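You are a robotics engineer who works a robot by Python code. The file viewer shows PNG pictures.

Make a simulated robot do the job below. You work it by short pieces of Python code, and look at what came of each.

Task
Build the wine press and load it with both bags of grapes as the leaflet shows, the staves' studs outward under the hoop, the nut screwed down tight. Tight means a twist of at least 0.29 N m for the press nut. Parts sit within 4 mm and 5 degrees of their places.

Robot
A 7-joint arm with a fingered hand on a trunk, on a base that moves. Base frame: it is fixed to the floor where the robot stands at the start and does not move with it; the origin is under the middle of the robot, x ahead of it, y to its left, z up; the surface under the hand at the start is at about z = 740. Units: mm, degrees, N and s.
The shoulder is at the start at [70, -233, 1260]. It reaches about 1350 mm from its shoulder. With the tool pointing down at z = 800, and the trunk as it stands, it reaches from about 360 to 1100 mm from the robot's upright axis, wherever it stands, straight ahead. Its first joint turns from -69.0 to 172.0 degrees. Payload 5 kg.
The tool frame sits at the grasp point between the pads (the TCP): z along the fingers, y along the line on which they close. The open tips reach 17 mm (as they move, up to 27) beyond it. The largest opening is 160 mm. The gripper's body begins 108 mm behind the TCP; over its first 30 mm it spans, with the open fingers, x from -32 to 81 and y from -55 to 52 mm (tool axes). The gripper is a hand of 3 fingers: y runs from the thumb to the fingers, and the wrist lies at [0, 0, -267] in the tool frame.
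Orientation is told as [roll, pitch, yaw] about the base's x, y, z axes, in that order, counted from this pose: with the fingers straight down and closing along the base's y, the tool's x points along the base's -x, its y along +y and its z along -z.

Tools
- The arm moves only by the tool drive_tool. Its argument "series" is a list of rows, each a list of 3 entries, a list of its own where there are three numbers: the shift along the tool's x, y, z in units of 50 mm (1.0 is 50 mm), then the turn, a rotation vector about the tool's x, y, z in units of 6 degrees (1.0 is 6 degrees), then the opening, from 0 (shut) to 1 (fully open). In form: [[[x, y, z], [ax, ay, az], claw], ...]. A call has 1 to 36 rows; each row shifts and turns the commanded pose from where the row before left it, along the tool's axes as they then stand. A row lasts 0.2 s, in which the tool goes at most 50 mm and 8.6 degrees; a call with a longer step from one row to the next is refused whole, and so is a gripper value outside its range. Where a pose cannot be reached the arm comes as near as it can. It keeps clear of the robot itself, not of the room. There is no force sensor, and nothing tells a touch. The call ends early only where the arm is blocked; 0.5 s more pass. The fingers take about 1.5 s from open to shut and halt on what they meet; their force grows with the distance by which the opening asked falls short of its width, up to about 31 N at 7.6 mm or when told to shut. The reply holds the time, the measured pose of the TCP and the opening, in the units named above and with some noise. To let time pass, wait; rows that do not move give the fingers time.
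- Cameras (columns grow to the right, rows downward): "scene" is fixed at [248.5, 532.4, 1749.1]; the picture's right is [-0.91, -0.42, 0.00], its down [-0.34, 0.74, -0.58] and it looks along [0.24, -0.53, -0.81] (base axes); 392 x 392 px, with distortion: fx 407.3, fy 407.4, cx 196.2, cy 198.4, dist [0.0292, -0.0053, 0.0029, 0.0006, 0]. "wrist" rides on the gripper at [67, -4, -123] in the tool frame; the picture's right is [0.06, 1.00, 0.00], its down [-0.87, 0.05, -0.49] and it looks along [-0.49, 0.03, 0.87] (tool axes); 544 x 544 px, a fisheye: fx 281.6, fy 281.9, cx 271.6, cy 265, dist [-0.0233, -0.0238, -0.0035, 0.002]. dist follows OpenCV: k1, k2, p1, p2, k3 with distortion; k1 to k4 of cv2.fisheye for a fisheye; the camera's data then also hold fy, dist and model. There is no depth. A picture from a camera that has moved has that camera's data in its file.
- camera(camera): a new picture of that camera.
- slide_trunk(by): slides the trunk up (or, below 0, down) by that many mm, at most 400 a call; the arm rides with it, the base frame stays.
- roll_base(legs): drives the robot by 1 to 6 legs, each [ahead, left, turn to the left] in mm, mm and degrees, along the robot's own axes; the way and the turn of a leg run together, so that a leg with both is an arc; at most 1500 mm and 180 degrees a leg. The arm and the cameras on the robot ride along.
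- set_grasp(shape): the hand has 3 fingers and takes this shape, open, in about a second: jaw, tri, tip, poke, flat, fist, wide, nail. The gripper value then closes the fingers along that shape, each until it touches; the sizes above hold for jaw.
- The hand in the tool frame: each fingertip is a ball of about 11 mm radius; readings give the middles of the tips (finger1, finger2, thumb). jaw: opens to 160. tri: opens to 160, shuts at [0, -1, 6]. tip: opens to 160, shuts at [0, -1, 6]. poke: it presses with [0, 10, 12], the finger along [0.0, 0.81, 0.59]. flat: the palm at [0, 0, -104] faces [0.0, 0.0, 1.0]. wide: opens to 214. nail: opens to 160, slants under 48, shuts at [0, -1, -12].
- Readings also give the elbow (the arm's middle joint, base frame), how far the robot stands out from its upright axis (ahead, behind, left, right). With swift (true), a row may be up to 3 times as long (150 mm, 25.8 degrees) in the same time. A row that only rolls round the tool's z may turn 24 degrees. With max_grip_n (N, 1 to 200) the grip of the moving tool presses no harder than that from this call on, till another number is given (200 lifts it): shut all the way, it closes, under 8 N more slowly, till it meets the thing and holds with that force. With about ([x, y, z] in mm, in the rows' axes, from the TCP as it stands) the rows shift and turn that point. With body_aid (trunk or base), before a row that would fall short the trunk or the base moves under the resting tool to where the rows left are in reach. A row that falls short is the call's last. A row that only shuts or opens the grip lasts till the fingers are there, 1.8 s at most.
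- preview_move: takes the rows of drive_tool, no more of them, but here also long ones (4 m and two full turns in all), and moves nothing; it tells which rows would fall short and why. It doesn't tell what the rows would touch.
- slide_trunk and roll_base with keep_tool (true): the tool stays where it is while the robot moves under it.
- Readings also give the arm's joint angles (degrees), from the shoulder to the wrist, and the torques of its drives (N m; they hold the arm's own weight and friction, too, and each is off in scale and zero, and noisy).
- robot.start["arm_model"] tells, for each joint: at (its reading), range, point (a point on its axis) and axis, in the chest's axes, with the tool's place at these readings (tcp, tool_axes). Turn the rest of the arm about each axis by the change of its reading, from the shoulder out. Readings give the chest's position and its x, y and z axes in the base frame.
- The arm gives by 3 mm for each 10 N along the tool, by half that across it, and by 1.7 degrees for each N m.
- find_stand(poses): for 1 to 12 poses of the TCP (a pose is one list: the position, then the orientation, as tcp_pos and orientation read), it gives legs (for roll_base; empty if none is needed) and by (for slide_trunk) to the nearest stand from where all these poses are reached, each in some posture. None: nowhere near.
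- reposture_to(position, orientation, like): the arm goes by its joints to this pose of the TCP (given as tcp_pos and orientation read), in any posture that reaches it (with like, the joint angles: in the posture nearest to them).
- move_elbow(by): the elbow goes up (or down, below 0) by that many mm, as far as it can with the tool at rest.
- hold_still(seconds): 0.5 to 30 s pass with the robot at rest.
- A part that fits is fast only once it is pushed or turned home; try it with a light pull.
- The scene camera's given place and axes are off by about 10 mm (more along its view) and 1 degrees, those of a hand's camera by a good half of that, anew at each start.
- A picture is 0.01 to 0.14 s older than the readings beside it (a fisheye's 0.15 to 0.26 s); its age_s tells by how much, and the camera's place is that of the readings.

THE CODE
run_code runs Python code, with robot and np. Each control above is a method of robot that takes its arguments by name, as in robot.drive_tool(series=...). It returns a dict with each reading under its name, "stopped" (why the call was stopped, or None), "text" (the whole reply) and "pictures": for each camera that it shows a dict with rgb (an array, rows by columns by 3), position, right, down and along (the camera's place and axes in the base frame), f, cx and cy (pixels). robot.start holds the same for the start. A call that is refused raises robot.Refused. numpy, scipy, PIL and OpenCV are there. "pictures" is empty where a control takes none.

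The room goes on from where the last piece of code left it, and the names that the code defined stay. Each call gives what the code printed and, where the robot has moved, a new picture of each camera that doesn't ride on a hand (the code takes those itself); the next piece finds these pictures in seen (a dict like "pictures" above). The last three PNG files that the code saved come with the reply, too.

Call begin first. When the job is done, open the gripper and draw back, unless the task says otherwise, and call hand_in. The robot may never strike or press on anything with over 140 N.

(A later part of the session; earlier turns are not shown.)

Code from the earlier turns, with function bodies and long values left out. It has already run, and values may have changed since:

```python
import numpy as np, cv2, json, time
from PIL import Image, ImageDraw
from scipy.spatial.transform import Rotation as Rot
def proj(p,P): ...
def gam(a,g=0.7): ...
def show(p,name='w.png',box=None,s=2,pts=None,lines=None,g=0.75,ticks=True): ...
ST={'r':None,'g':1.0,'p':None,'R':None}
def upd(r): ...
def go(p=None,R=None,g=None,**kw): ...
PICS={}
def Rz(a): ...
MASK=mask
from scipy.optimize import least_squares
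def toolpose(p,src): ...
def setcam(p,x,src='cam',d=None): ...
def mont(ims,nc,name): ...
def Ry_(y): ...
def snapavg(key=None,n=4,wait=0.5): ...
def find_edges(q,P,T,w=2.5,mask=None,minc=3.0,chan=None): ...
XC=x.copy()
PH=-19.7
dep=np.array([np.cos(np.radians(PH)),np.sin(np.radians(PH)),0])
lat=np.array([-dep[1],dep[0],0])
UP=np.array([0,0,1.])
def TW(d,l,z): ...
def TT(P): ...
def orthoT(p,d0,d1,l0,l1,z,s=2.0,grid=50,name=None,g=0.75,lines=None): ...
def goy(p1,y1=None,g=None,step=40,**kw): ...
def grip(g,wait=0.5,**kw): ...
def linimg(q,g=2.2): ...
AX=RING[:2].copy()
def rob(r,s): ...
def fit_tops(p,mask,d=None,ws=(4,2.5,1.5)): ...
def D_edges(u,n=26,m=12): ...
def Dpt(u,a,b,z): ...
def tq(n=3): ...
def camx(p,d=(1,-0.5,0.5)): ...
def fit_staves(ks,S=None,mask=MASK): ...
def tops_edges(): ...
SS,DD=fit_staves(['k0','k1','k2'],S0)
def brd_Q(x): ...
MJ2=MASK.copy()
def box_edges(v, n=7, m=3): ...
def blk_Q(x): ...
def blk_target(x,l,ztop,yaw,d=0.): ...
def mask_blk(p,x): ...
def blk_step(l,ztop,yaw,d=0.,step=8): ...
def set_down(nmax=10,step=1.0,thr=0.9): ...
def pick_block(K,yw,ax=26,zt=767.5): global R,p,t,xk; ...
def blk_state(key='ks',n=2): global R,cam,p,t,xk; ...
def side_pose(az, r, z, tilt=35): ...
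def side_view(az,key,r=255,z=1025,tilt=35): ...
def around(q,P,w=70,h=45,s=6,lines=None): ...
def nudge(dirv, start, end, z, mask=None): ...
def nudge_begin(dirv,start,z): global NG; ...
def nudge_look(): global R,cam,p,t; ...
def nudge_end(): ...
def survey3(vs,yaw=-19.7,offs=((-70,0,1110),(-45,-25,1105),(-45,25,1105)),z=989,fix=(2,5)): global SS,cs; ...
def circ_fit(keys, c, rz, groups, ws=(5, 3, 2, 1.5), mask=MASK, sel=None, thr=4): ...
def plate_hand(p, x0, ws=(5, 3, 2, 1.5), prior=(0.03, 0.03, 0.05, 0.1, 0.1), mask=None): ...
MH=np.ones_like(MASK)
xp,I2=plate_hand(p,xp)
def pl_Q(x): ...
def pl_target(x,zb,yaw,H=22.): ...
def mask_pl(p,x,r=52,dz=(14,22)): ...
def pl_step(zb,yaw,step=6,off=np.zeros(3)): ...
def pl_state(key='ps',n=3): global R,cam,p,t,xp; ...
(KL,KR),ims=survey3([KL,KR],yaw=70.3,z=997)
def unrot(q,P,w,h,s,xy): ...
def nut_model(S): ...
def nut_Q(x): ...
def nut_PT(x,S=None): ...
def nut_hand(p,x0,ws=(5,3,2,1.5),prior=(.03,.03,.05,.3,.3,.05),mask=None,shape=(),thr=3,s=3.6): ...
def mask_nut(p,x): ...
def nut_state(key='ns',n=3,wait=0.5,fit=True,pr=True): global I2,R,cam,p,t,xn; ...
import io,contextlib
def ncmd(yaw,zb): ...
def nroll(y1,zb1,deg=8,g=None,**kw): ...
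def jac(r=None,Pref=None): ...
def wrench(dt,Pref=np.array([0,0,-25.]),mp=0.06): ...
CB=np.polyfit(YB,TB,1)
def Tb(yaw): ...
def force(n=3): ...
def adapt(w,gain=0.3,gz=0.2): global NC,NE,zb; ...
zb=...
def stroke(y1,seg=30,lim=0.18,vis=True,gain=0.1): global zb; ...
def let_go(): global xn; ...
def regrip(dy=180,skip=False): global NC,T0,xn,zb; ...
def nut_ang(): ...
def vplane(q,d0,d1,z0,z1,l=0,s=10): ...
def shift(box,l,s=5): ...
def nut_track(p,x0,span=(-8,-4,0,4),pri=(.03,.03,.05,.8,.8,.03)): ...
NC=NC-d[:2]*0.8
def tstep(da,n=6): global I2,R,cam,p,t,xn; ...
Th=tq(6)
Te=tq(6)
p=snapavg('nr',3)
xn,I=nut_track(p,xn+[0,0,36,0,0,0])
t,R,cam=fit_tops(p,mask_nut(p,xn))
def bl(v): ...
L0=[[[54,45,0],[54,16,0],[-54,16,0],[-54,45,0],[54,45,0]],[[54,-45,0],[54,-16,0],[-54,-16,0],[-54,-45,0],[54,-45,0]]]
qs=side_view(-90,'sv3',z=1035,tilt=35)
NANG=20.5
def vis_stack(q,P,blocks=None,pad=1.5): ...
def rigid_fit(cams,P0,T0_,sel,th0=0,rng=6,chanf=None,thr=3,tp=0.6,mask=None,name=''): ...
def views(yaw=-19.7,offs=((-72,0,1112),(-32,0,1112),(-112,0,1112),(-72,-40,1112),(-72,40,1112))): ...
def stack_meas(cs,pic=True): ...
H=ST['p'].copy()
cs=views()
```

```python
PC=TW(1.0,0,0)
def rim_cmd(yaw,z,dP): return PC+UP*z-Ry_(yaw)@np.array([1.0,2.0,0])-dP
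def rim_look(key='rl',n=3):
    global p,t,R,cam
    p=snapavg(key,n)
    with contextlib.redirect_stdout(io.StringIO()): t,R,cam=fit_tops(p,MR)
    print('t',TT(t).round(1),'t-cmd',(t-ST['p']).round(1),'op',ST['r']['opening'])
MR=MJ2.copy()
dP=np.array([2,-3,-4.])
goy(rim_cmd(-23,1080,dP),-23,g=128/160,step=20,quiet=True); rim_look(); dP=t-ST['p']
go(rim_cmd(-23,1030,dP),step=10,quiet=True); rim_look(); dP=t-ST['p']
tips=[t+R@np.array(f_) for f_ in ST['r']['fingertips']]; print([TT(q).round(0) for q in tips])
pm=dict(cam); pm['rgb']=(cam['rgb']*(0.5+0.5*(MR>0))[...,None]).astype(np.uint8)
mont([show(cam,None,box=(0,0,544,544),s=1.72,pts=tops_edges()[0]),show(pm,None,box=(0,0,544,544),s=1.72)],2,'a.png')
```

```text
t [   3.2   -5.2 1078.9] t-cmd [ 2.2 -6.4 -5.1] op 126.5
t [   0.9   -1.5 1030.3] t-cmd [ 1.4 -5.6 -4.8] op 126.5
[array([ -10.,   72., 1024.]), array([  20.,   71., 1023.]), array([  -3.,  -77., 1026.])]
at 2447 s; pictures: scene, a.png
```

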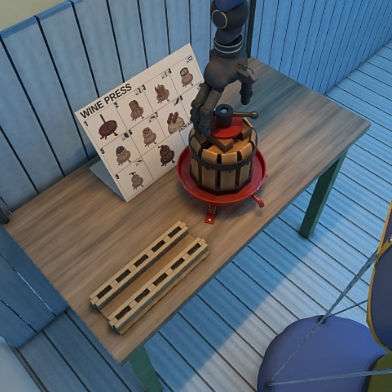

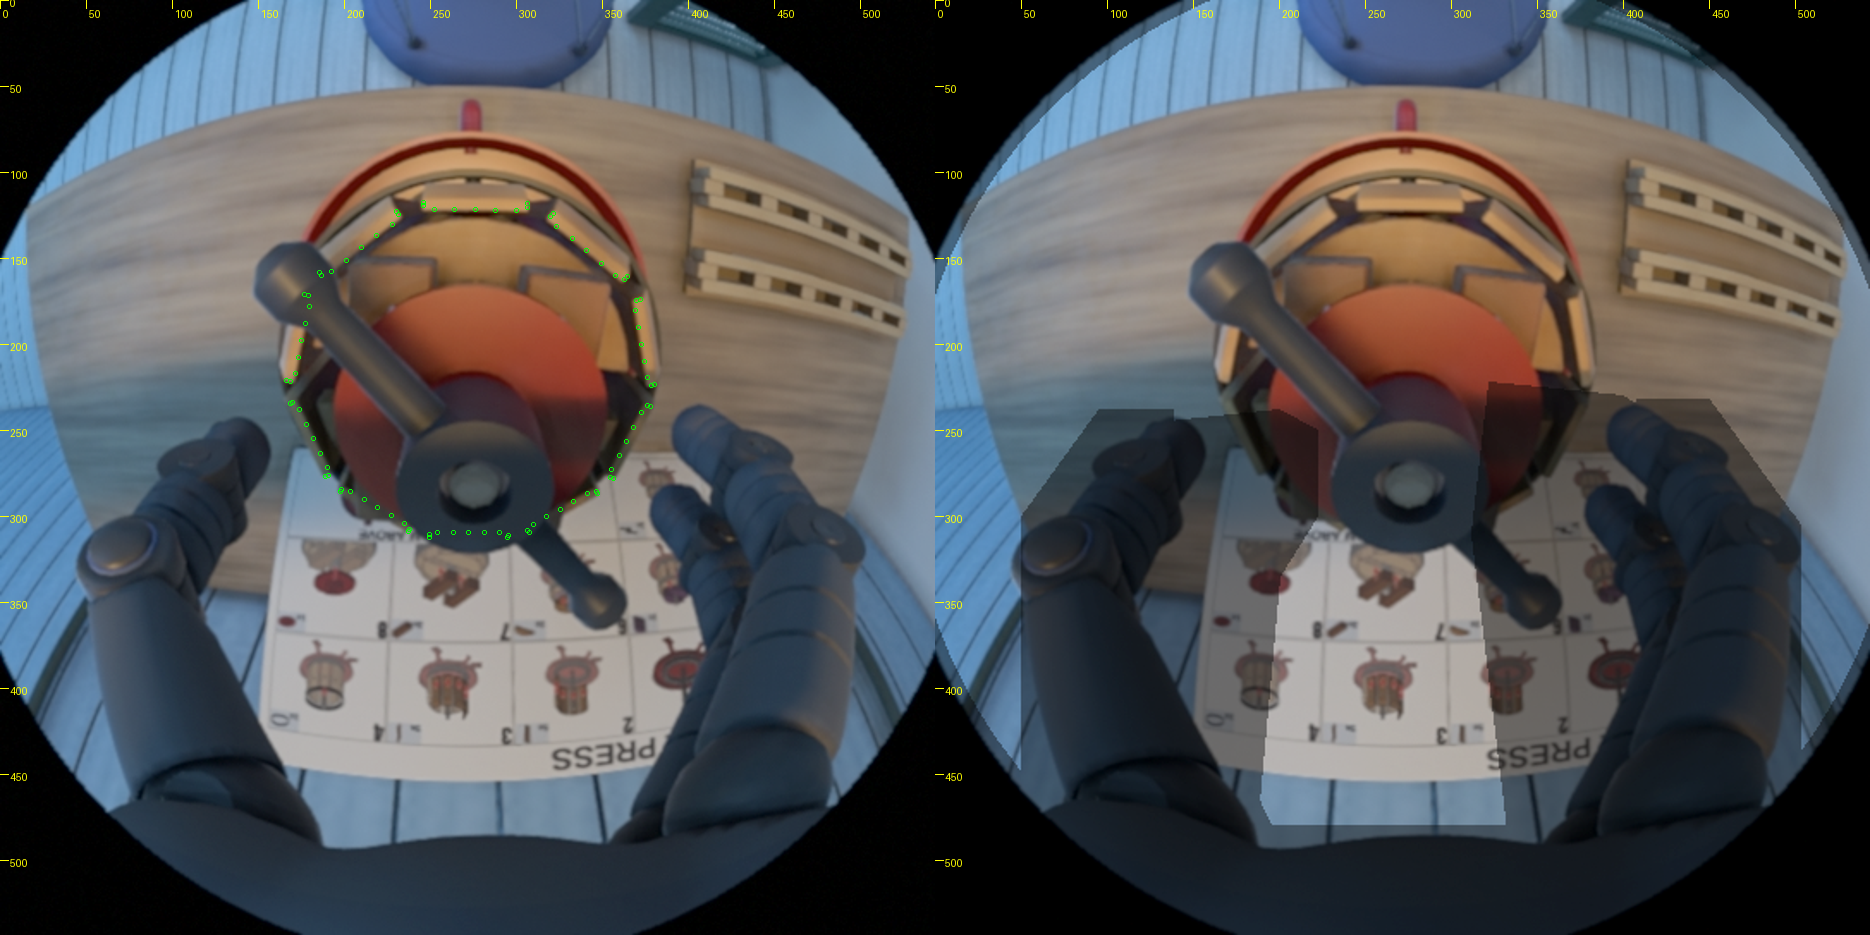

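```python
def fit_tops2(p,mask,ws=(4,2.5,1.5)):
    d=np.zeros(6); L=linimg(p); P,T=tops_edges(); blocks=[np.r_[TW(0,l_,989),PH] for l_ in (30.5,-30.5)]
    for w in ws:
        q=setcam(p,XC,'mix',d); e,n,ok,g=find_edges(q,P,T,w,mask,5,chan=L); ok&=vis_stack(q,P,blocks)
        s=least_squares(lambda u:np.r_[rob(np.sum((proj(setcam(p,XC,'mix',u),P)-e)*n,1),.7)[ok],u[:3]/1.5*0.8,u[3:]/0.1*0.8],d); d=s.x
    t,R=toolpose(p,'mix'); return t+d[:3],Rot.from_rotvec(d[3:],degrees=True).as_matrix()@R,setcam(p,XC,'mix',d)
def handle_pts(q,ang,off=0,r=6.3,z=1033.):
    a=Rz(ang)[:,0]; X=np.array([AX[0],AX[1],z])+np.r_[np.arange(34,61,2.),-np.arange(34,61,2.)][:,None]*a+off*Rz(ang)[:,1]
    n=np.cross(a,X-q['position']); n/=np.linalg.norm(n,axis=1)[:,None]; return np.r_[X+r*n,X-r*n],np.tile(a,(2*len(X),1))
def handle_fit(q,a0,mask=None):
    L=linimg(q); mask=MASK if mask is None else mask; best=None
    for a in np.arange(a0-6,a0+6.1,1):
        P,T=handle_pts(q,a); e,n,ok,g=find_edges(q,P,T,1.5,mask,3,chan=L); sc=np.minimum(g,15)[ok].sum()
        if best is None or sc>best[0]: best=(sc,a)
    x=np.array([best[1],0,6.3])
    for w in (3,2,1.5):
        P,T=handle_pts(q,*x); e,n,ok,g=find_edges(q,P,T,w,mask,3,chan=L)
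        x=least_squares(lambda y:np.r_[rob(np.sum((proj(q,handle_pts(q,*y)[0])-e)*n,1)[ok],.5),y[1]*0.3,(y[2]-6.3)*1],x).x
    return x,handle_pts(q,*x)[0][ok]
def rim_look(key='rl',n=3,pr=True):
    global p,t,R,cam,NANG,RI,BA_
    p=snapavg(key,n); t,R,cam=fit_tops2(p,MR)
    x,Ph=handle_fit(cam,NANG); NANG=x[0]
    P=[];T=[]
    for l_ in (30.5,-30.5):
        a,b=box_edges(np.r_[TW(0,l_,989),PH,106.5,29.],30,12); P.append(a); T.append(b)
    with contextlib.redirect_stdout(io.StringIO()): xb,Pf,E=rigid_fit([cam],np.concatenate(P),np.concatenate(T),lambda q,P:vis_stack(q,P),th0=BA_,rng=3,tp=1.0,mask=MR)
    BA_=xb[2]
    RI=show(cam,None,box=(120,100,430,410),s=3,pts=np.r_[Ph,Pf[E[0][2]]],g=0.7)
    if pr: print('t',TT(t).round(1),'t-cmd',(t-ST['p']).round(1),'op',ST['r']['opening'],'nut',x.round(2),'blocks',xb.round(2))
BA_=-4
rim_look(); dP=t-ST['p']
go(rim_cmd(-23,1008,dP),step=6,quiet=True); rim_look(); dP=t-ST['p']
go(rim_cmd(-23,999.5,dP),step=3,quiet=True); rim_look(); print(tq(2)); RI.save('a.png')
```

```text
t [   1.1   -1.4 1030.3] t-cmd [ 1.7 -5.5 -4.8] op 126.5 nut [20.47 -0.13  6.37] blocks [-0.27  0.87 -0.15]
t [   2.8   -2.2 1008.1] t-cmd [ 2.5 -6.  -4.8] op 126.5 nut [20.39 -0.3   6.4 ] blocks [-0.38  0.76 -0.15]
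t [  2.1  -2.  998.6] t-cmd [ 2.7 -6.  -5.6] op 126.5 nut [20.78 -0.41  6.26] blocks [ 0.17  0.27 -1.19]
[27.35 -6.87 19.99  1.91 -0.14  0.48 -0.48]
at 2452 s; pictures: scene, a.png
```

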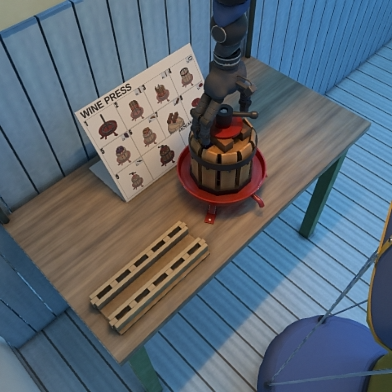

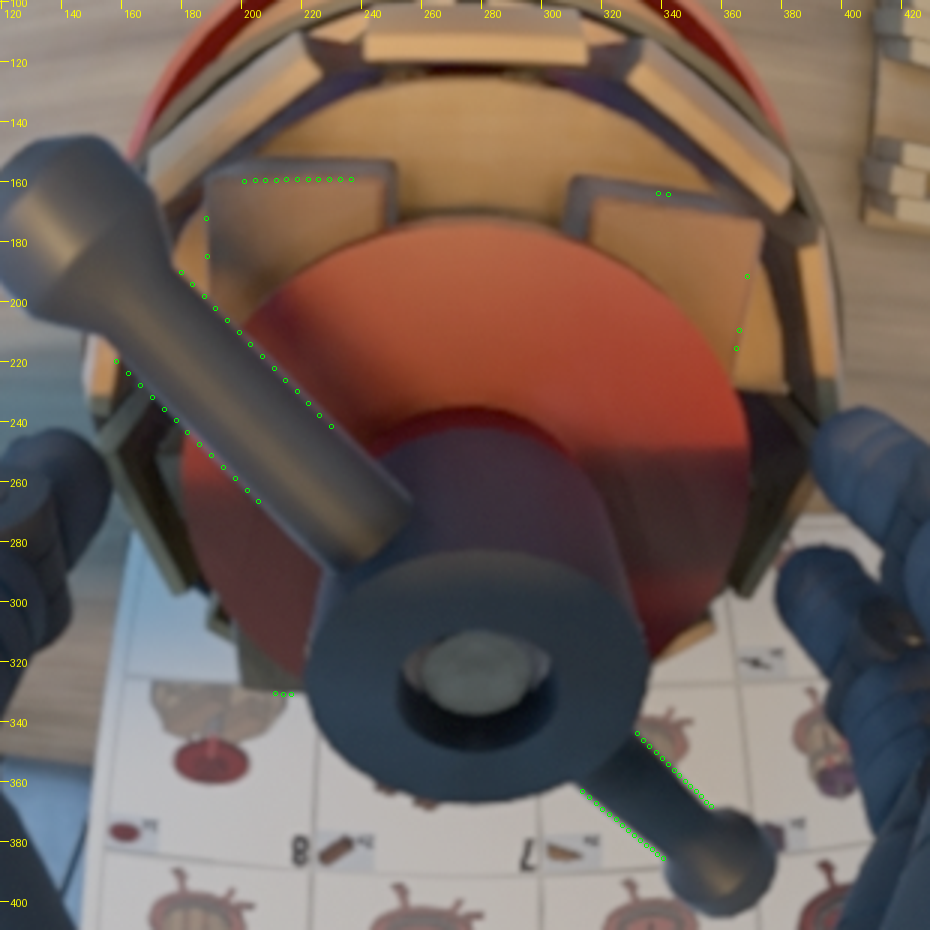

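```python
REF=cam
def polar(q,z,rs,azs):
    Rr,Aa=np.meshgrid(rs,np.radians(azs),indexing='ij'); P=np.c_[AX[0]+(Rr*np.cos(Aa)).ravel(),AX[1]+(Rr*np.sin(Aa)).ravel(),np.full(Rr.size,z)]
    uv=proj(q,P).astype(np.float32).reshape(len(rs),len(azs),2); return cv2.remap(q['rgb'].astype(np.float32),uv[...,0],uv[...,1],cv2.INTER_CUBIC)
def rel_rot(q,ref,a0,a1,rs=np.arange(52,59,.5),z=989,rng=12):
    azs=PH+np.arange(a0,a1,.25); A_=polar(ref,z,rs,azs); A_=A_-A_.mean((0,1)); sh=np.arange(-rng,rng+.01,.1); sc=[]
    for s_ in sh:
        B_=polar(q,z,rs,azs+s_); B_=B_-B_.mean((0,1)); sc.append((A_*B_).sum()/np.sqrt((A_**2).sum()*(B_**2).sum()))
    i=int(np.argmax(sc)); return round(sh[i],1),round(sc[i],2)
def rl():
    rim_look(pr=False); print('t',TT(t).round(1),'op',ST['r']['opening'],'nut',round(NANG,1),'left blk',rel_rot(cam,REF,145,172),'right blk',rel_rot(cam,REF,182,208))
go(ST['p']+np.array([-0.8,0.3,0.9]),step=1,quiet=True)
T0=tq(8)-CB[0]*(ST['yaw']-235)
for mm in (108,102,98,94,90):
    grip(mm/160,0.5); w,dt=force(2); print(w.round(2))
rl(); RI.save('a.png')
```

```text
open 107.4 [[15.3, 64.7, 5.7], [-15.0, 63.9, 7.1], [0.4, -65.5, 4.9]] None
[ 0.03 -0.1   0.26  0.    0.01 -0.04]
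open 99.7 [[14.8, 60.4, 5.9], [-15.3, 60.7, 7.1], [-0.3, -62.9, 5.0]] None
[ 0.   -0.27  0.07  0.01  0.   -0.03]
open 100.1 [[15.7, 59.5, 5.1], [-14.7, 59.4, 6.6], [0.1, -61.0, 5.1]] None
[-0.01 -0.09  0.1  -0.   -0.   -0.01]
open 95.2 [[15.3, 58.3, 6.2], [-14.9, 57.6, 5.6], [-0.1, -58.6, 4.6]] None
[ 0.01 -0.21 -0.08 -0.01  0.01 -0.02]
open 90.9 [[15.4, 55.8, 7.1], [-15.4, 56.0, 6.0], [0.2, -57.3, 5.7]] None
[ 0.16  0.33 -0.2   0.    0.   -0.  ]
t [  1.4  -2.  999.3] op 91.1 nut 20.7 left blk (np.float64(0.1), np.float32(1.0)) right blk (np.float64(-0.0), np.float32(1.0))
at 2469 s; pictures: scene, a.png
```

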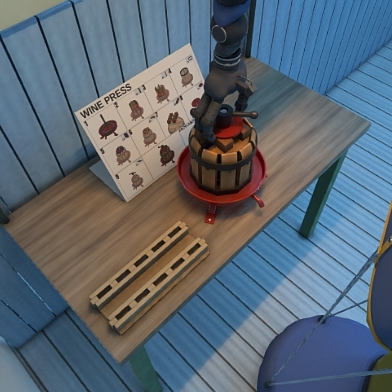

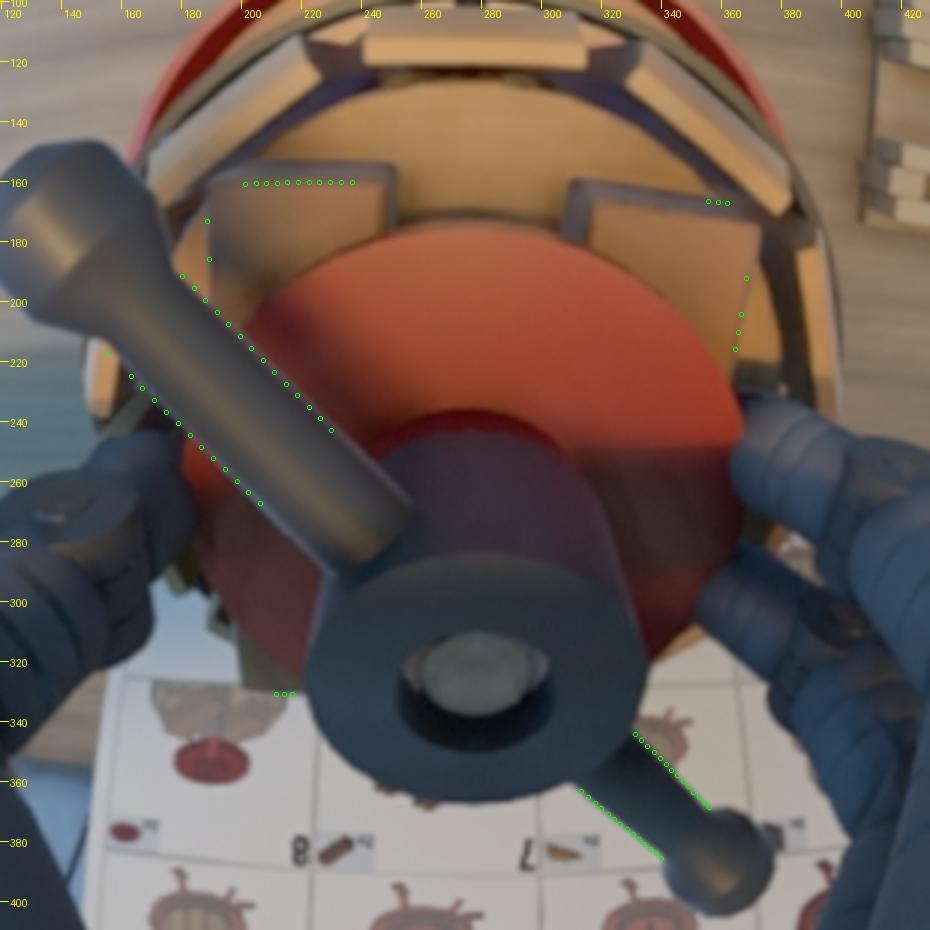

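```python
grip(86.5/160,0.5); w,dt=force(2); print(w.round(2)); rl(); RI.save('a.png')
```

```text
open 89.3 [[14.3, 55.0, 5.9], [-15.3, 55.4, 5.9], [0.0, -57.7, 4.6]] None
[ 0.04 -0.1  -0.59 -0.    0.01 -0.02]
t [  1.4  -2.  999.2] op 89.2 nut 20.8 left blk (np.float64(0.1), np.float32(1.0)) right blk (np.float64(-0.0), np.float32(1.0))
at 2472 s; pictures: scene, a.png
```

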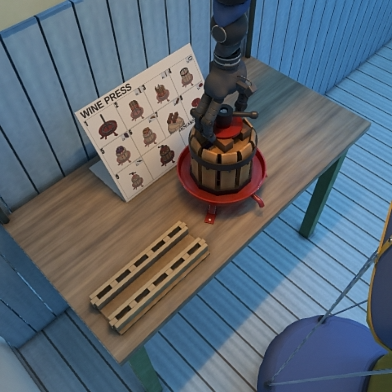

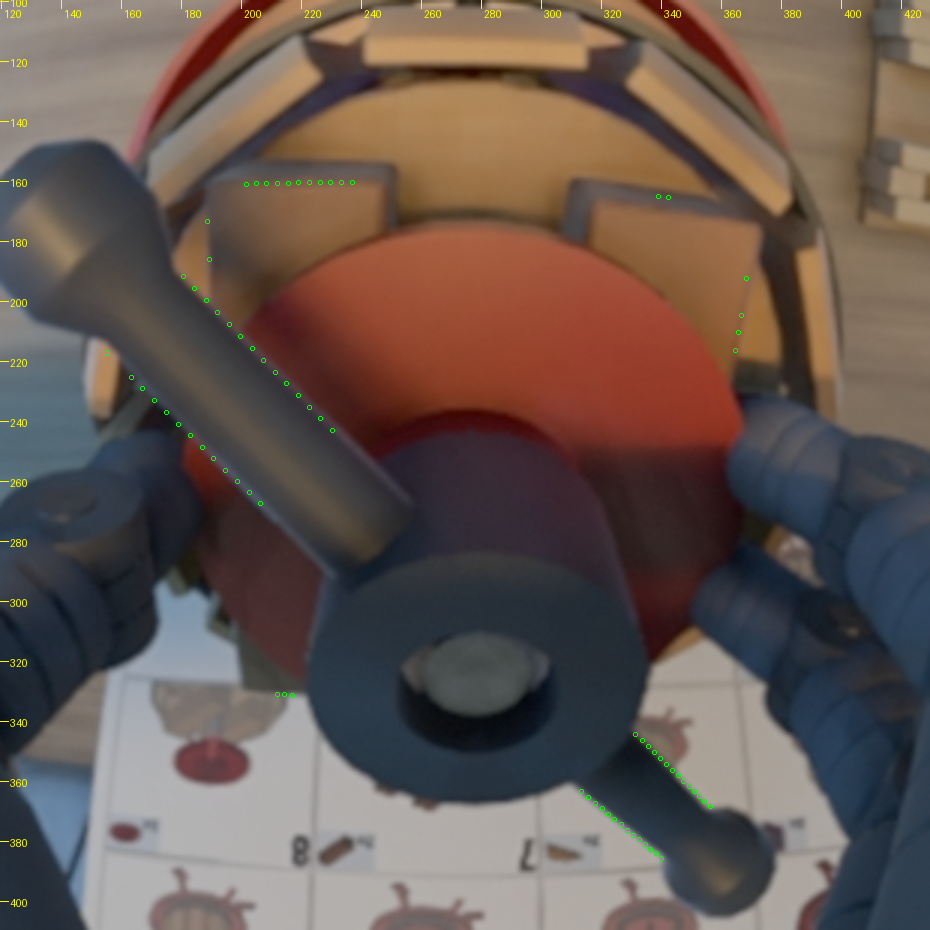

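```python
grip(82.5/160,0.5); w,dt=force(3); print(w.round(2)); rl()
CC=ST['p']+ST['R']@np.array([0.5,1.8,0])
def rturn(da,n=3):
    y1=ST['yaw']+da; R1=Ry_(y1); go(CC-R1@np.array([0.5,1.8,0]),R1,astep=1.0,quiet=True); ST['yaw']=y1
    w,dt=force(n); print('yaw',round(y1,1),'twist',dt[6].round(2),'F',w[:3].round(1),end=' | '); rl(); return dt[6]
for i in range(3):
    if abs(rturn(1.5))>1.3: break
RI.save('a.png')
```

```text
open 87.9 [[14.6, 54.9, 5.7], [-14.3, 53.8, 6.1], [0.5, -55.9, 5.2]] None
[-0.3  -0.89 -0.72 -0.   -0.01 -0.01]
t [  1.4  -2.1 999.1] op 87.9 nut 20.7 left blk (np.float64(0.1), np.float32(1.0)) right blk (np.float64(-0.0), np.float32(1.0))
yaw -21.5 twist -0.29 F [-0.8 -3.7 -1.4] | t [  1.6  -1.9 999.1] op 87.9 nut 20.9 left blk (np.float64(0.1), np.float32(0.99)) right blk (np.float64(0.1), np.float32(0.99))
yaw -20.0 twist -0.61 F [ 1.3 -1.8 -3.7] | t [  1.7  -1.9 999.2] op 87.8 nut 21.0 left blk (np.float64(0.3), np.float32(0.99)) right blk (np.float64(0.3), np.float32(0.99))
yaw -18.5 twist -0.54 F [ 2.3 -1.6 -1.7] | t [  3.1  -1.4 999.2] op 86.7 nut 21.0 left blk (np.float64(0.3), np.float32(0.98)) right blk (np.float64(0.4), np.float32(0.98))
at 2484 s; pictures: scene, a.png
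```

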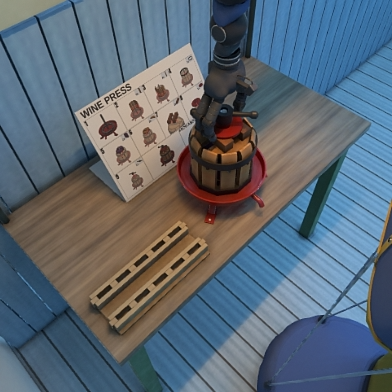

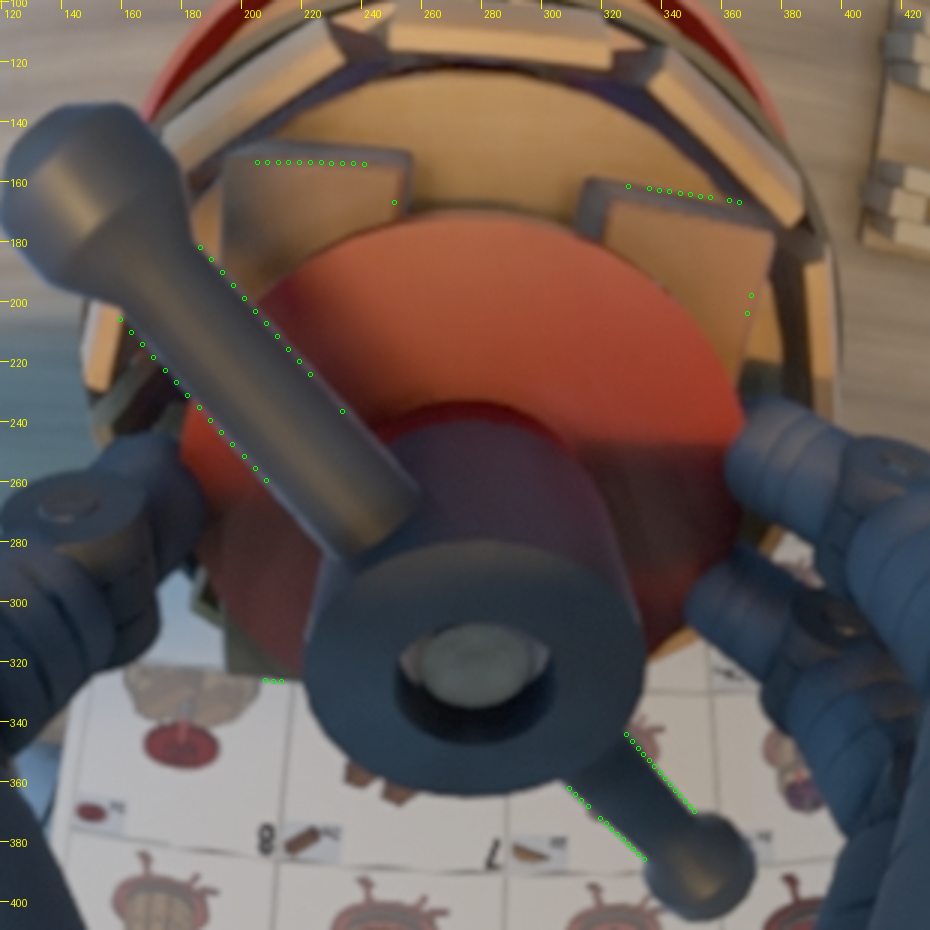

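```python
grip(77/160,0.5); w,dt=force(3); print(w.round(2)); rl()
for i in range(4):
    if abs(rturn(1.5))>1.4: break
RI.save('a.png')
```

```text
open 86.0 [[15.5, 54.1, 6.0], [-14.8, 53.3, 6.1], [0.2, -55.0, 4.3]] None
[ 2.43 -2.12 -2.07 -0.    0.01 -0.5 ]
t [  3.2  -1.6 999.1] op 86.0 nut 21.0 left blk (np.float64(0.3), np.float32(0.98)) right blk (np.float64(0.6), np.float32(0.98))
yaw -17.0 twist -0.69 F [ 4.6 -2.3 -3.6] | t [  3.7  -1.6 999.4] op 85.8 nut 20.7 left blk (np.float64(0.4), np.float32(0.97)) right blk (np.float64(0.8), np.float32(0.98))
yaw -15.5 twist -0.82 F [ 5.7 -1.8 -3.8] | t [  4.4  -1.4 999.4] op 85.2 nut 20.9 left blk (np.float64(0.6), np.float32(0.97)) right blk (np.float64(1.0), np.float32(0.97))
yaw -14.0 twist -0.95 F [ 7.7 -0.2 -4.1] | t [  4.9  -1.2 999.6] op 84.7 nut 21.0 left blk (np.float64(0.6), np.float32(0.95)) right blk (np.float64(1.0), np.float32(0.97))
yaw -12.5 twist -1.07 F [ 7.1 -1.4 -0.2] | t [  5.3  -1.2 999.2] op 84.6 nut 21.1 left blk (np.float64(0.7), np.float32(0.93)) right blk (np.float64(1.3), np.float32(0.95))
at 2498 s; pictures: scene, a.png
```

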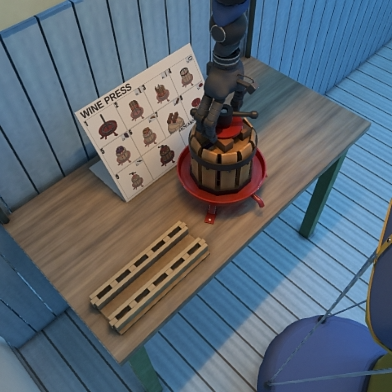

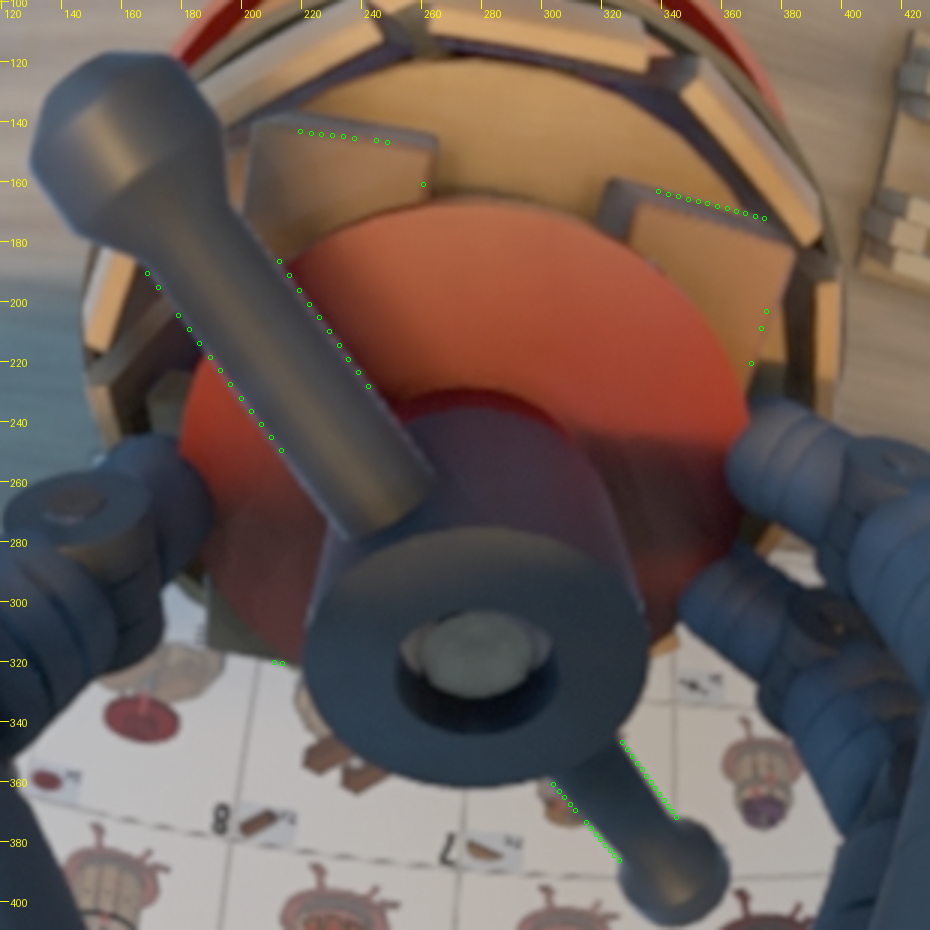

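```python
rturn(-1.5,n=2); rturn(-1.5,n=2)
grip(92/160,0.5); rl(); grip(126/160,0.5); rl()
go(ST['p']+UP*30,step=8,quiet=True); go(np.r_[ST['p'][:2],1112.],step=15,quiet=True)
cs=views(); x,_=handle_fit(cs[0],NANG); print('nut',x); NANG=x[0]; o=stack_meas(cs)
```

```text
yaw -14.0 twist -0.62 F [ 7.3 -0.5 -2.9] | t [  5.2  -1.2 999.4] op 84.6 nut 21.1 left blk (np.float64(0.6), np.float32(0.93)) right blk (np.float64(1.1), np.float32(0.95))
yaw -15.5 twist -0.15 F [ 6.8 -2.7 -0.4] | t [  5.1  -1.3 999.3] op 84.7 nut 21.0 left blk (np.float64(0.6), np.float32(0.95)) right blk (np.float64(0.9), np.float32(0.97))
open 92.3 [[14.2, 56.8, 6.5], [-15.8, 56.3, 5.8], [0.0, -57.9, 3.7]] None
t [   2.2   -1.7 1000.2] op 92.3 nut 21.0 left blk (np.float64(0.7), np.float32(0.96)) right blk (np.float64(1.0), np.float32(0.96))
open 125.4 [[15.5, 73.3, 5.5], [-15.4, 73.4, 7.3], [-0.5, -75.1, 4.8]] None
t [   2.3   -1.8 1000.2] op 125.4 nut 21.0 left blk (np.float64(0.8), np.float32(0.96)) right blk (np.float64(1.0), np.float32(0.96))
az [72, 36, 0, -36, -72, -108, -144, -180, 144, 108]
dr [-0.6 -0.9 -0.9 -0.7 -0.5 -0.3 -0.3 -0.2 -0.  -0.2]
dt [ 0.4  0.3 -0.1 -0.6 -0.3 -0.1 -0.3 -0.3  0.4  0.2]
[[ 0.5  0.4 -1.8]
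 [ 0.4 -0.7 -0.9]
 [-0.2 -0.2 -2.5]
 [-0.4  0.  -1.2]
 [-0.8 -0.4 -1.3]] 0.12
nut [20.98  0.07  6.22]
left block rot -2.4 shift d,l [0.35 0.08] n [19, 14, 21, 16, 17] med 0.31
right block rot -3.24 shift d,l [-0.19  0.67] n [18, 20, 16, 18, 16] med 0.37
far board rot -2.81 shift d,l [-0.43  0.05] n [37, 31, 41, 36, 38] med 0.19
near board rot -4.02 shift d,l [-0.89 -0.34] n [39, 44, 33, 38, 37] med 0.22
at 2517 s; pictures: scene, a.png
```

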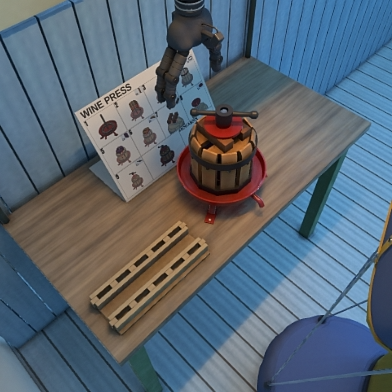

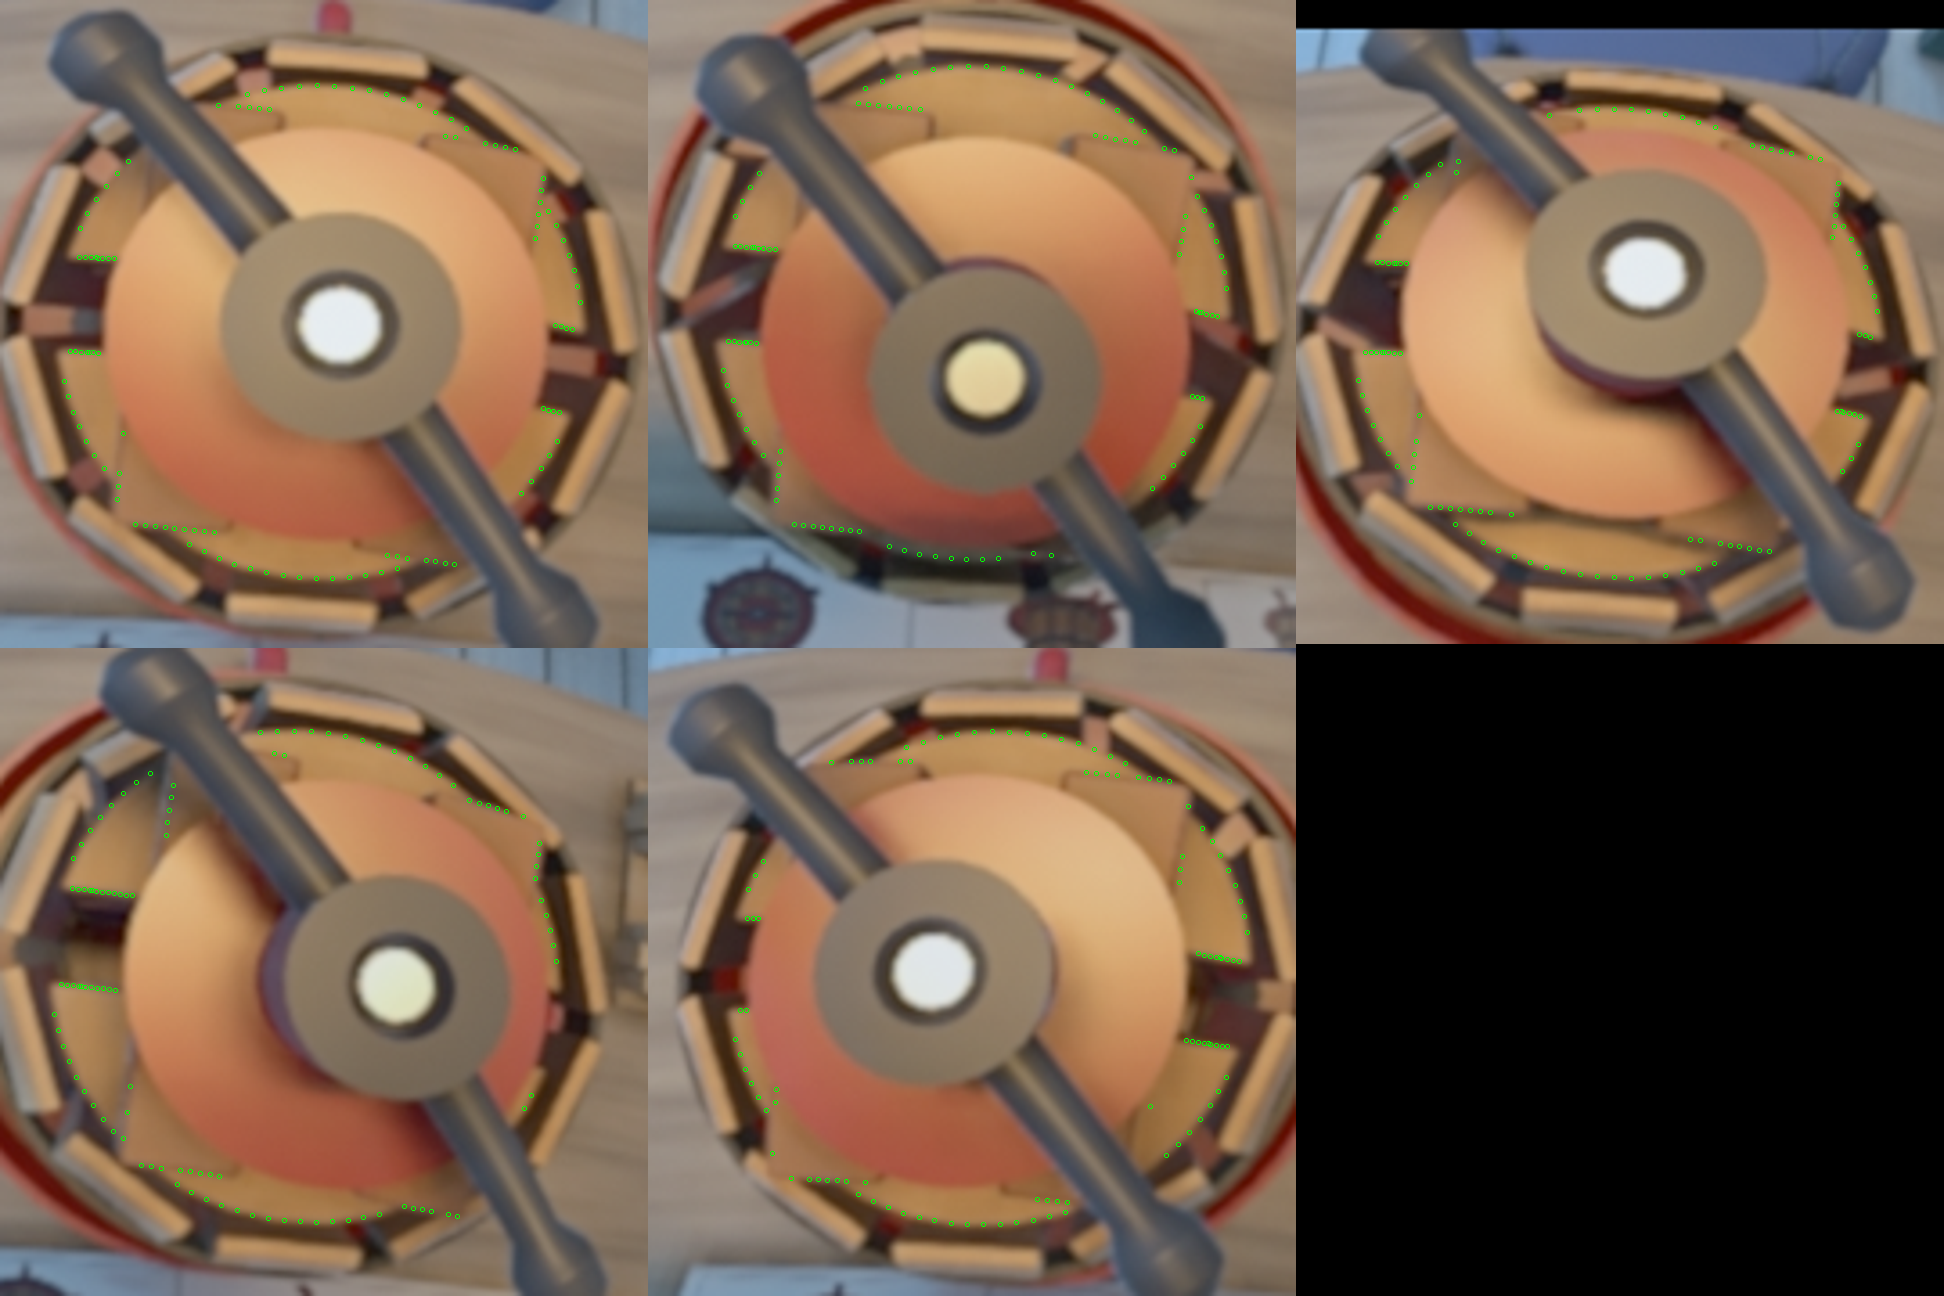

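```python
def board_meas(cams,masks=None,th0=-1,rng=6):
    blocks=[np.r_[TW(0,l_,989),PH] for l_ in (30.5,-30.5)]; res=[]
    for nm,th in (('far board',PH),('near board',PH+180)):
        u=np.array([AX[0],AX[1],960.7,th,69.0,12.3]); P,T=D_edges(u,40,2)
        b_=np.r_[np.linspace(48,65,12),-np.linspace(48,65,12)]; P=np.r_[P,np.array([Dpt(u,12.3,k,960.7) for k in b_])]; T=np.r_[T,np.tile(Rz(th)@[0,1.,0],(len(b_),1))]
        x,Pf,E=rigid_fit(cams,P,T,lambda q,P:vis_stack(q,P,blocks),th0=th0,rng=rng,name=nm,tp=0.3,mask=masks); res.append(x)
    return res
Msw=mask_nut(PICS['sw0'],np.array([-1.3,2.95,-7.6,0,0,0.5]))
with contextlib.redirect_stdout(io.StringIO()): csw=[fit_tops(PICS['sw%d'%i],Msw)[2] for i in (0,1,2,3,7,8,9,10,11)]
NA=NANG; NANG=90-19.7-90   # handle was not on the spindle then
print('before the nut:'); _=board_meas(csw,Msw); NANG=NA
# regrip the hub
goy(ncmd(NANG-4,1090),NANG-4,g=64/160,step=25,quiet=True); go(ncmd(ST['yaw'],zb+36),step=12,quiet=True)
p=snapavg('nr',3); xn,I=nut_track(p,[-1.3,3.3,28.5,0,0,-4],span=(-3,0,3)); print(xn)
d=ST['R']@np.r_[xn[0]+1.0,xn[1]-3.0,0]; assert np.linalg.norm(d)<6 and abs(xn[2]-28)<4 and -8<xn[5]<0
NC=NC-d[:2]*0.8; go(ncmd(ST['yaw'],zb),step=9,quiet=True)
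p=snapavg('nr',3); xn,I=nut_track(p,np.r_[-1,3,xn[2]-36,0,0,xn[5]],span=(-2,0,2)); print(xn)
d=ST['R']@np.r_[xn[0]+1.0,xn[1]-3.0,0]; NC=NC-d[:2]*0.8; go(ncmd(ST['yaw'],zb),step=2,quiet=True)
T0=tq(8)-CB[0]*(ST['yaw']-235)
grip(40/160,0); grip(32/160,0.5); grip(22/160,0.5)
MR=MH.copy()&MASK
rim_look(); REF=cam; RI.save('a.png')
Image.fromarray(gam(np.clip(polar(cam,989,np.arange(45,75,.25),PH+np.arange(100,330,.125)),0,255).astype(np.uint8),0.7)).save('b.png')
```

```text
before the nut:
far board rot 1.25 shift d,l [-0.76 -0.17] n [15, 34, 24, 11, 16, 19, 6, 16, 15] med 0.29
near board rot 0.15 shift d,l [-0.44 -0.48] n [13, 8, 8, 20, 15, 25, 39, 29, 14] med 0.21
[-1.    4.74 28.26 -0.49  0.15 -3.43]
[-1.57  3.5  -7.21 -0.33 -0.16 -3.46]
open 39.8 [[15.0, 31.1, 7.3], [-15.1, 30.8, 7.0], [-0.1, -31.5, 5.0]] None
open 34.0 [[15.4, 27.6, 6.0], [-15.4, 26.7, 6.1], [0.4, -27.6, 4.5]] None
open 32.4 [[14.6, 26.1, 5.6], [-15.5, 26.2, 5.7], [0.0, -27.7, 3.9]] None
t [   1.9   -2.  1034.9] t-cmd [ 3.  -5.9 -5.8] op 32.4 nut [20.92  0.24  6.29] blocks [-0.27 -0.66 -3.98]
at 2532 s; pictures: scene, a.png, b.png
```

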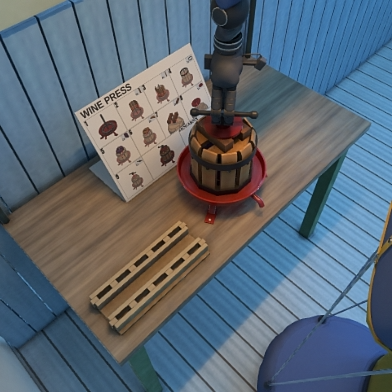

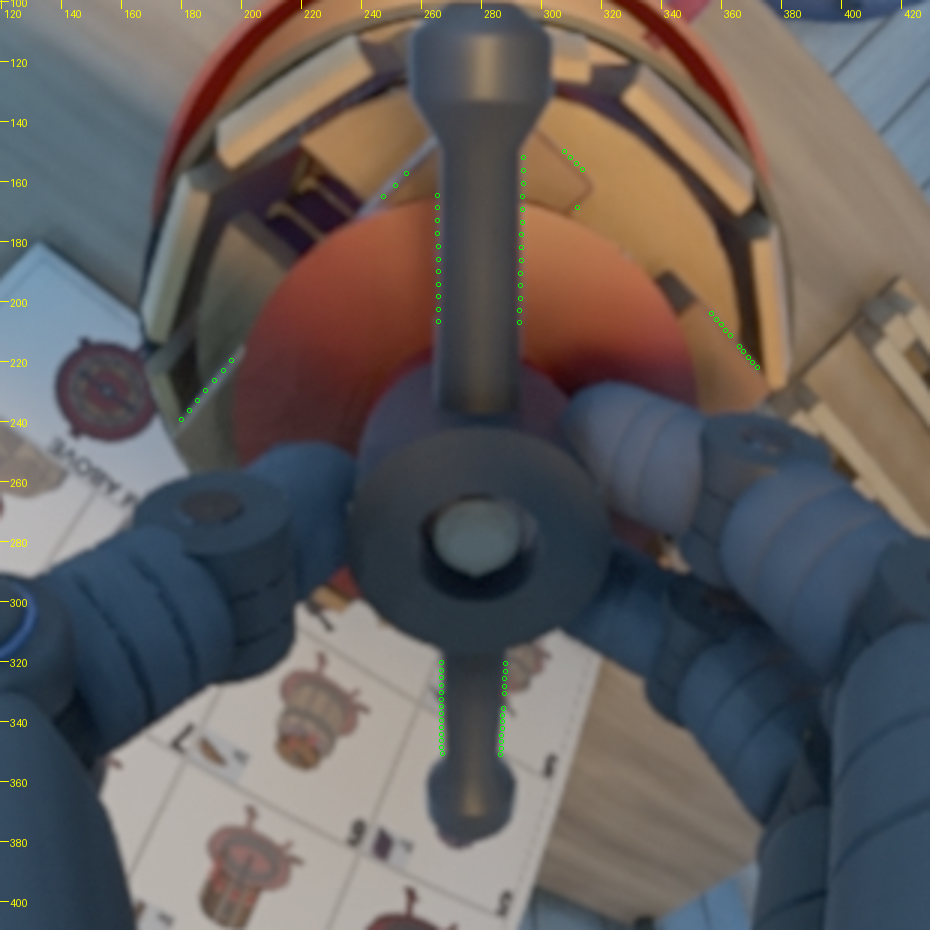

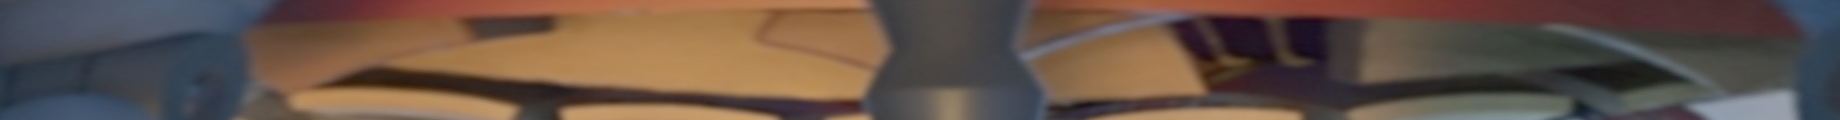

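```python
def edge_az(q,a0,a1,z=960.7,rs=np.arange(58,66,.5),sign=1,c=12.3):
    # angle of a board's flat edge from the brightness step along azimuth
    out=[]
    azs=np.arange(a0,a1,.1); A_=polar(q,z,rs,PH+azs); A_=A_[...,0]+A_[...,1]
    for r_,row in zip(rs,A_):
        g=np.gradient(cv2.GaussianBlur(row[None],(0,0),5)[0])*sign; out.append(azs[np.argmax(g)]-270-sign*np.degrees(np.arcsin(c/r_)))
    return round(float(np.median(out)),1)
def sl():
    rim_look(pr=False); print('op',ST['r']['opening'],'nut',round(NANG,1),'Lblk',*rel_rot(cam,REF,148,162,rng=8),'Rblk',*rel_rot(cam,REF,189,201,rng=8),'near brd',edge_az(cam,244,268,sign=-1),'far brd',edge_az(cam,272,292,sign=1))
SL=[]
def nstep(da,n=3):
    if da: nroll(ST['yaw']+da,zb,deg=1.5)
    w,dt=force(n); print('yaw',round(ST['yaw'],1),'twist',dt[6].round(2),'F',w[:3].round(1),end=' | '); sl(); SL.append((ST['yaw'],NANG,dt[6])); return dt[6]
nstep(0)
for i in range(6):
    if nstep(2)<-0.8 or NANG>27: break
RI.save('a.png')
```

```text
yaw 17.0 twist -0.0 F [-0.5  0.1 -0.9] | op 32.4 nut 20.9 Lblk -0.0 1.0 Rblk -0.0 1.0 near brd -4.3 far brd -3.0
yaw 19.0 twist -0.23 F [-0.6 -3.4  1.7] | op 32.5 nut 21.2 Lblk 0.2 0.99 Rblk -0.0 0.99 near brd -4.1 far brd -3.0
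yaw 21.0 twist -0.35 F [-0.7 -3.4  1.4] | op 32.5 nut 21.9 Lblk 0.4 0.98 Rblk 0.2 0.98 near brd -4.1 far brd -2.8
yaw 23.0 twist -0.35 F [-1.1 -4.3  1.6] | op 32.5 nut 24.2 Lblk 0.7 0.92 Rblk 0.3 0.99 near brd -4.0 far brd -2.6
yaw 25.0 twist -0.3 F [-1.7 -0.4 -1.5] | op 32.1 nut 25.9 Lblk 0.7 0.92 Rblk 0.5 0.99 near brd -3.9 far brd -2.6
yaw 27.0 twist -0.24 F [-1.4 -3.4 -1.2] | op 31.9 nut 28.5 Lblk 0.6 0.87 Rblk 0.6 0.98 near brd -3.6 far brd -2.1
at 2547 s; pictures: scene, a.png
```

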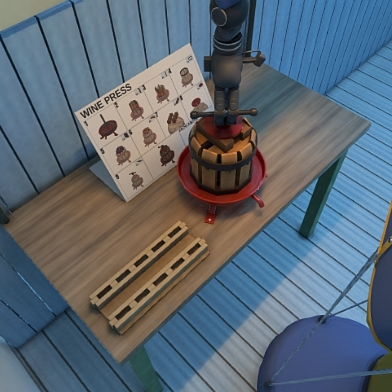

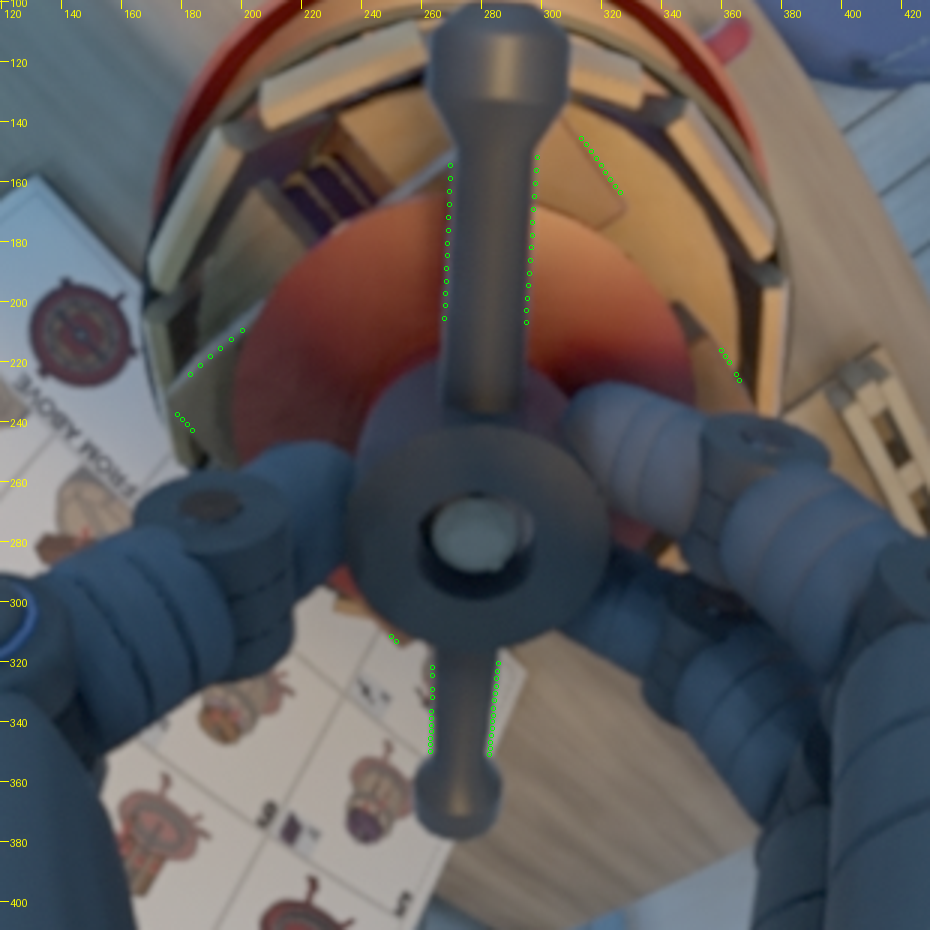

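```python
for i in range(3):
    upd(robot.hold_still(seconds=8)); nstep(0)
for i in range(4):
    nstep(0.5,n=6)
```

```text
yaw 27.0 twist -0.19 F [-1.4 -3.4 -1.1] | op 31.9 nut 28.9 Lblk 1.0 0.88 Rblk 1.1 0.99 near brd -3.2 far brd -1.7
yaw 27.0 twist -0.15 F [-1.5 -3.4 -1. ] | op 31.9 nut 29.2 Lblk 1.5 0.88 Rblk 1.4 0.98 near brd -2.8 far brd -1.3
yaw 27.0 twist -0.13 F [-1.6 -2.9 -1. ] | op 31.7 nut 29.4 Lblk 1.8 0.88 Rblk 1.7 0.99 near brd -2.5 far brd -1.1
yaw 27.5 twist -0.13 F [-2.6 -1.1  0.7] | op 31.7 nut 29.6 Lblk 1.9 0.87 Rblk 1.9 0.98 near brd -2.3 far brd -0.9
yaw 28.0 twist -0.17 F [-2.2  1.1 -1.7] | op 31.3 nut 29.8 Lblk 1.9 0.87 Rblk 2.1 0.97 near brd -2.2 far brd -0.9
yaw 28.5 twist -0.17 F [-2.2  0.4  0.3] | op 31.7 nut 29.9 Lblk 2.1 0.86 Rblk 2.3 0.98 near brd -2.0 far brd -4.8
yaw 29.0 twist -0.2 F [-1.5 -2.8 -1.3] | op 31.9 nut 30.6 Lblk 2.4 0.85 Rblk 2.3 0.97 near brd -1.8 far brd -0.4
at 2593 s; pictures: scene
```

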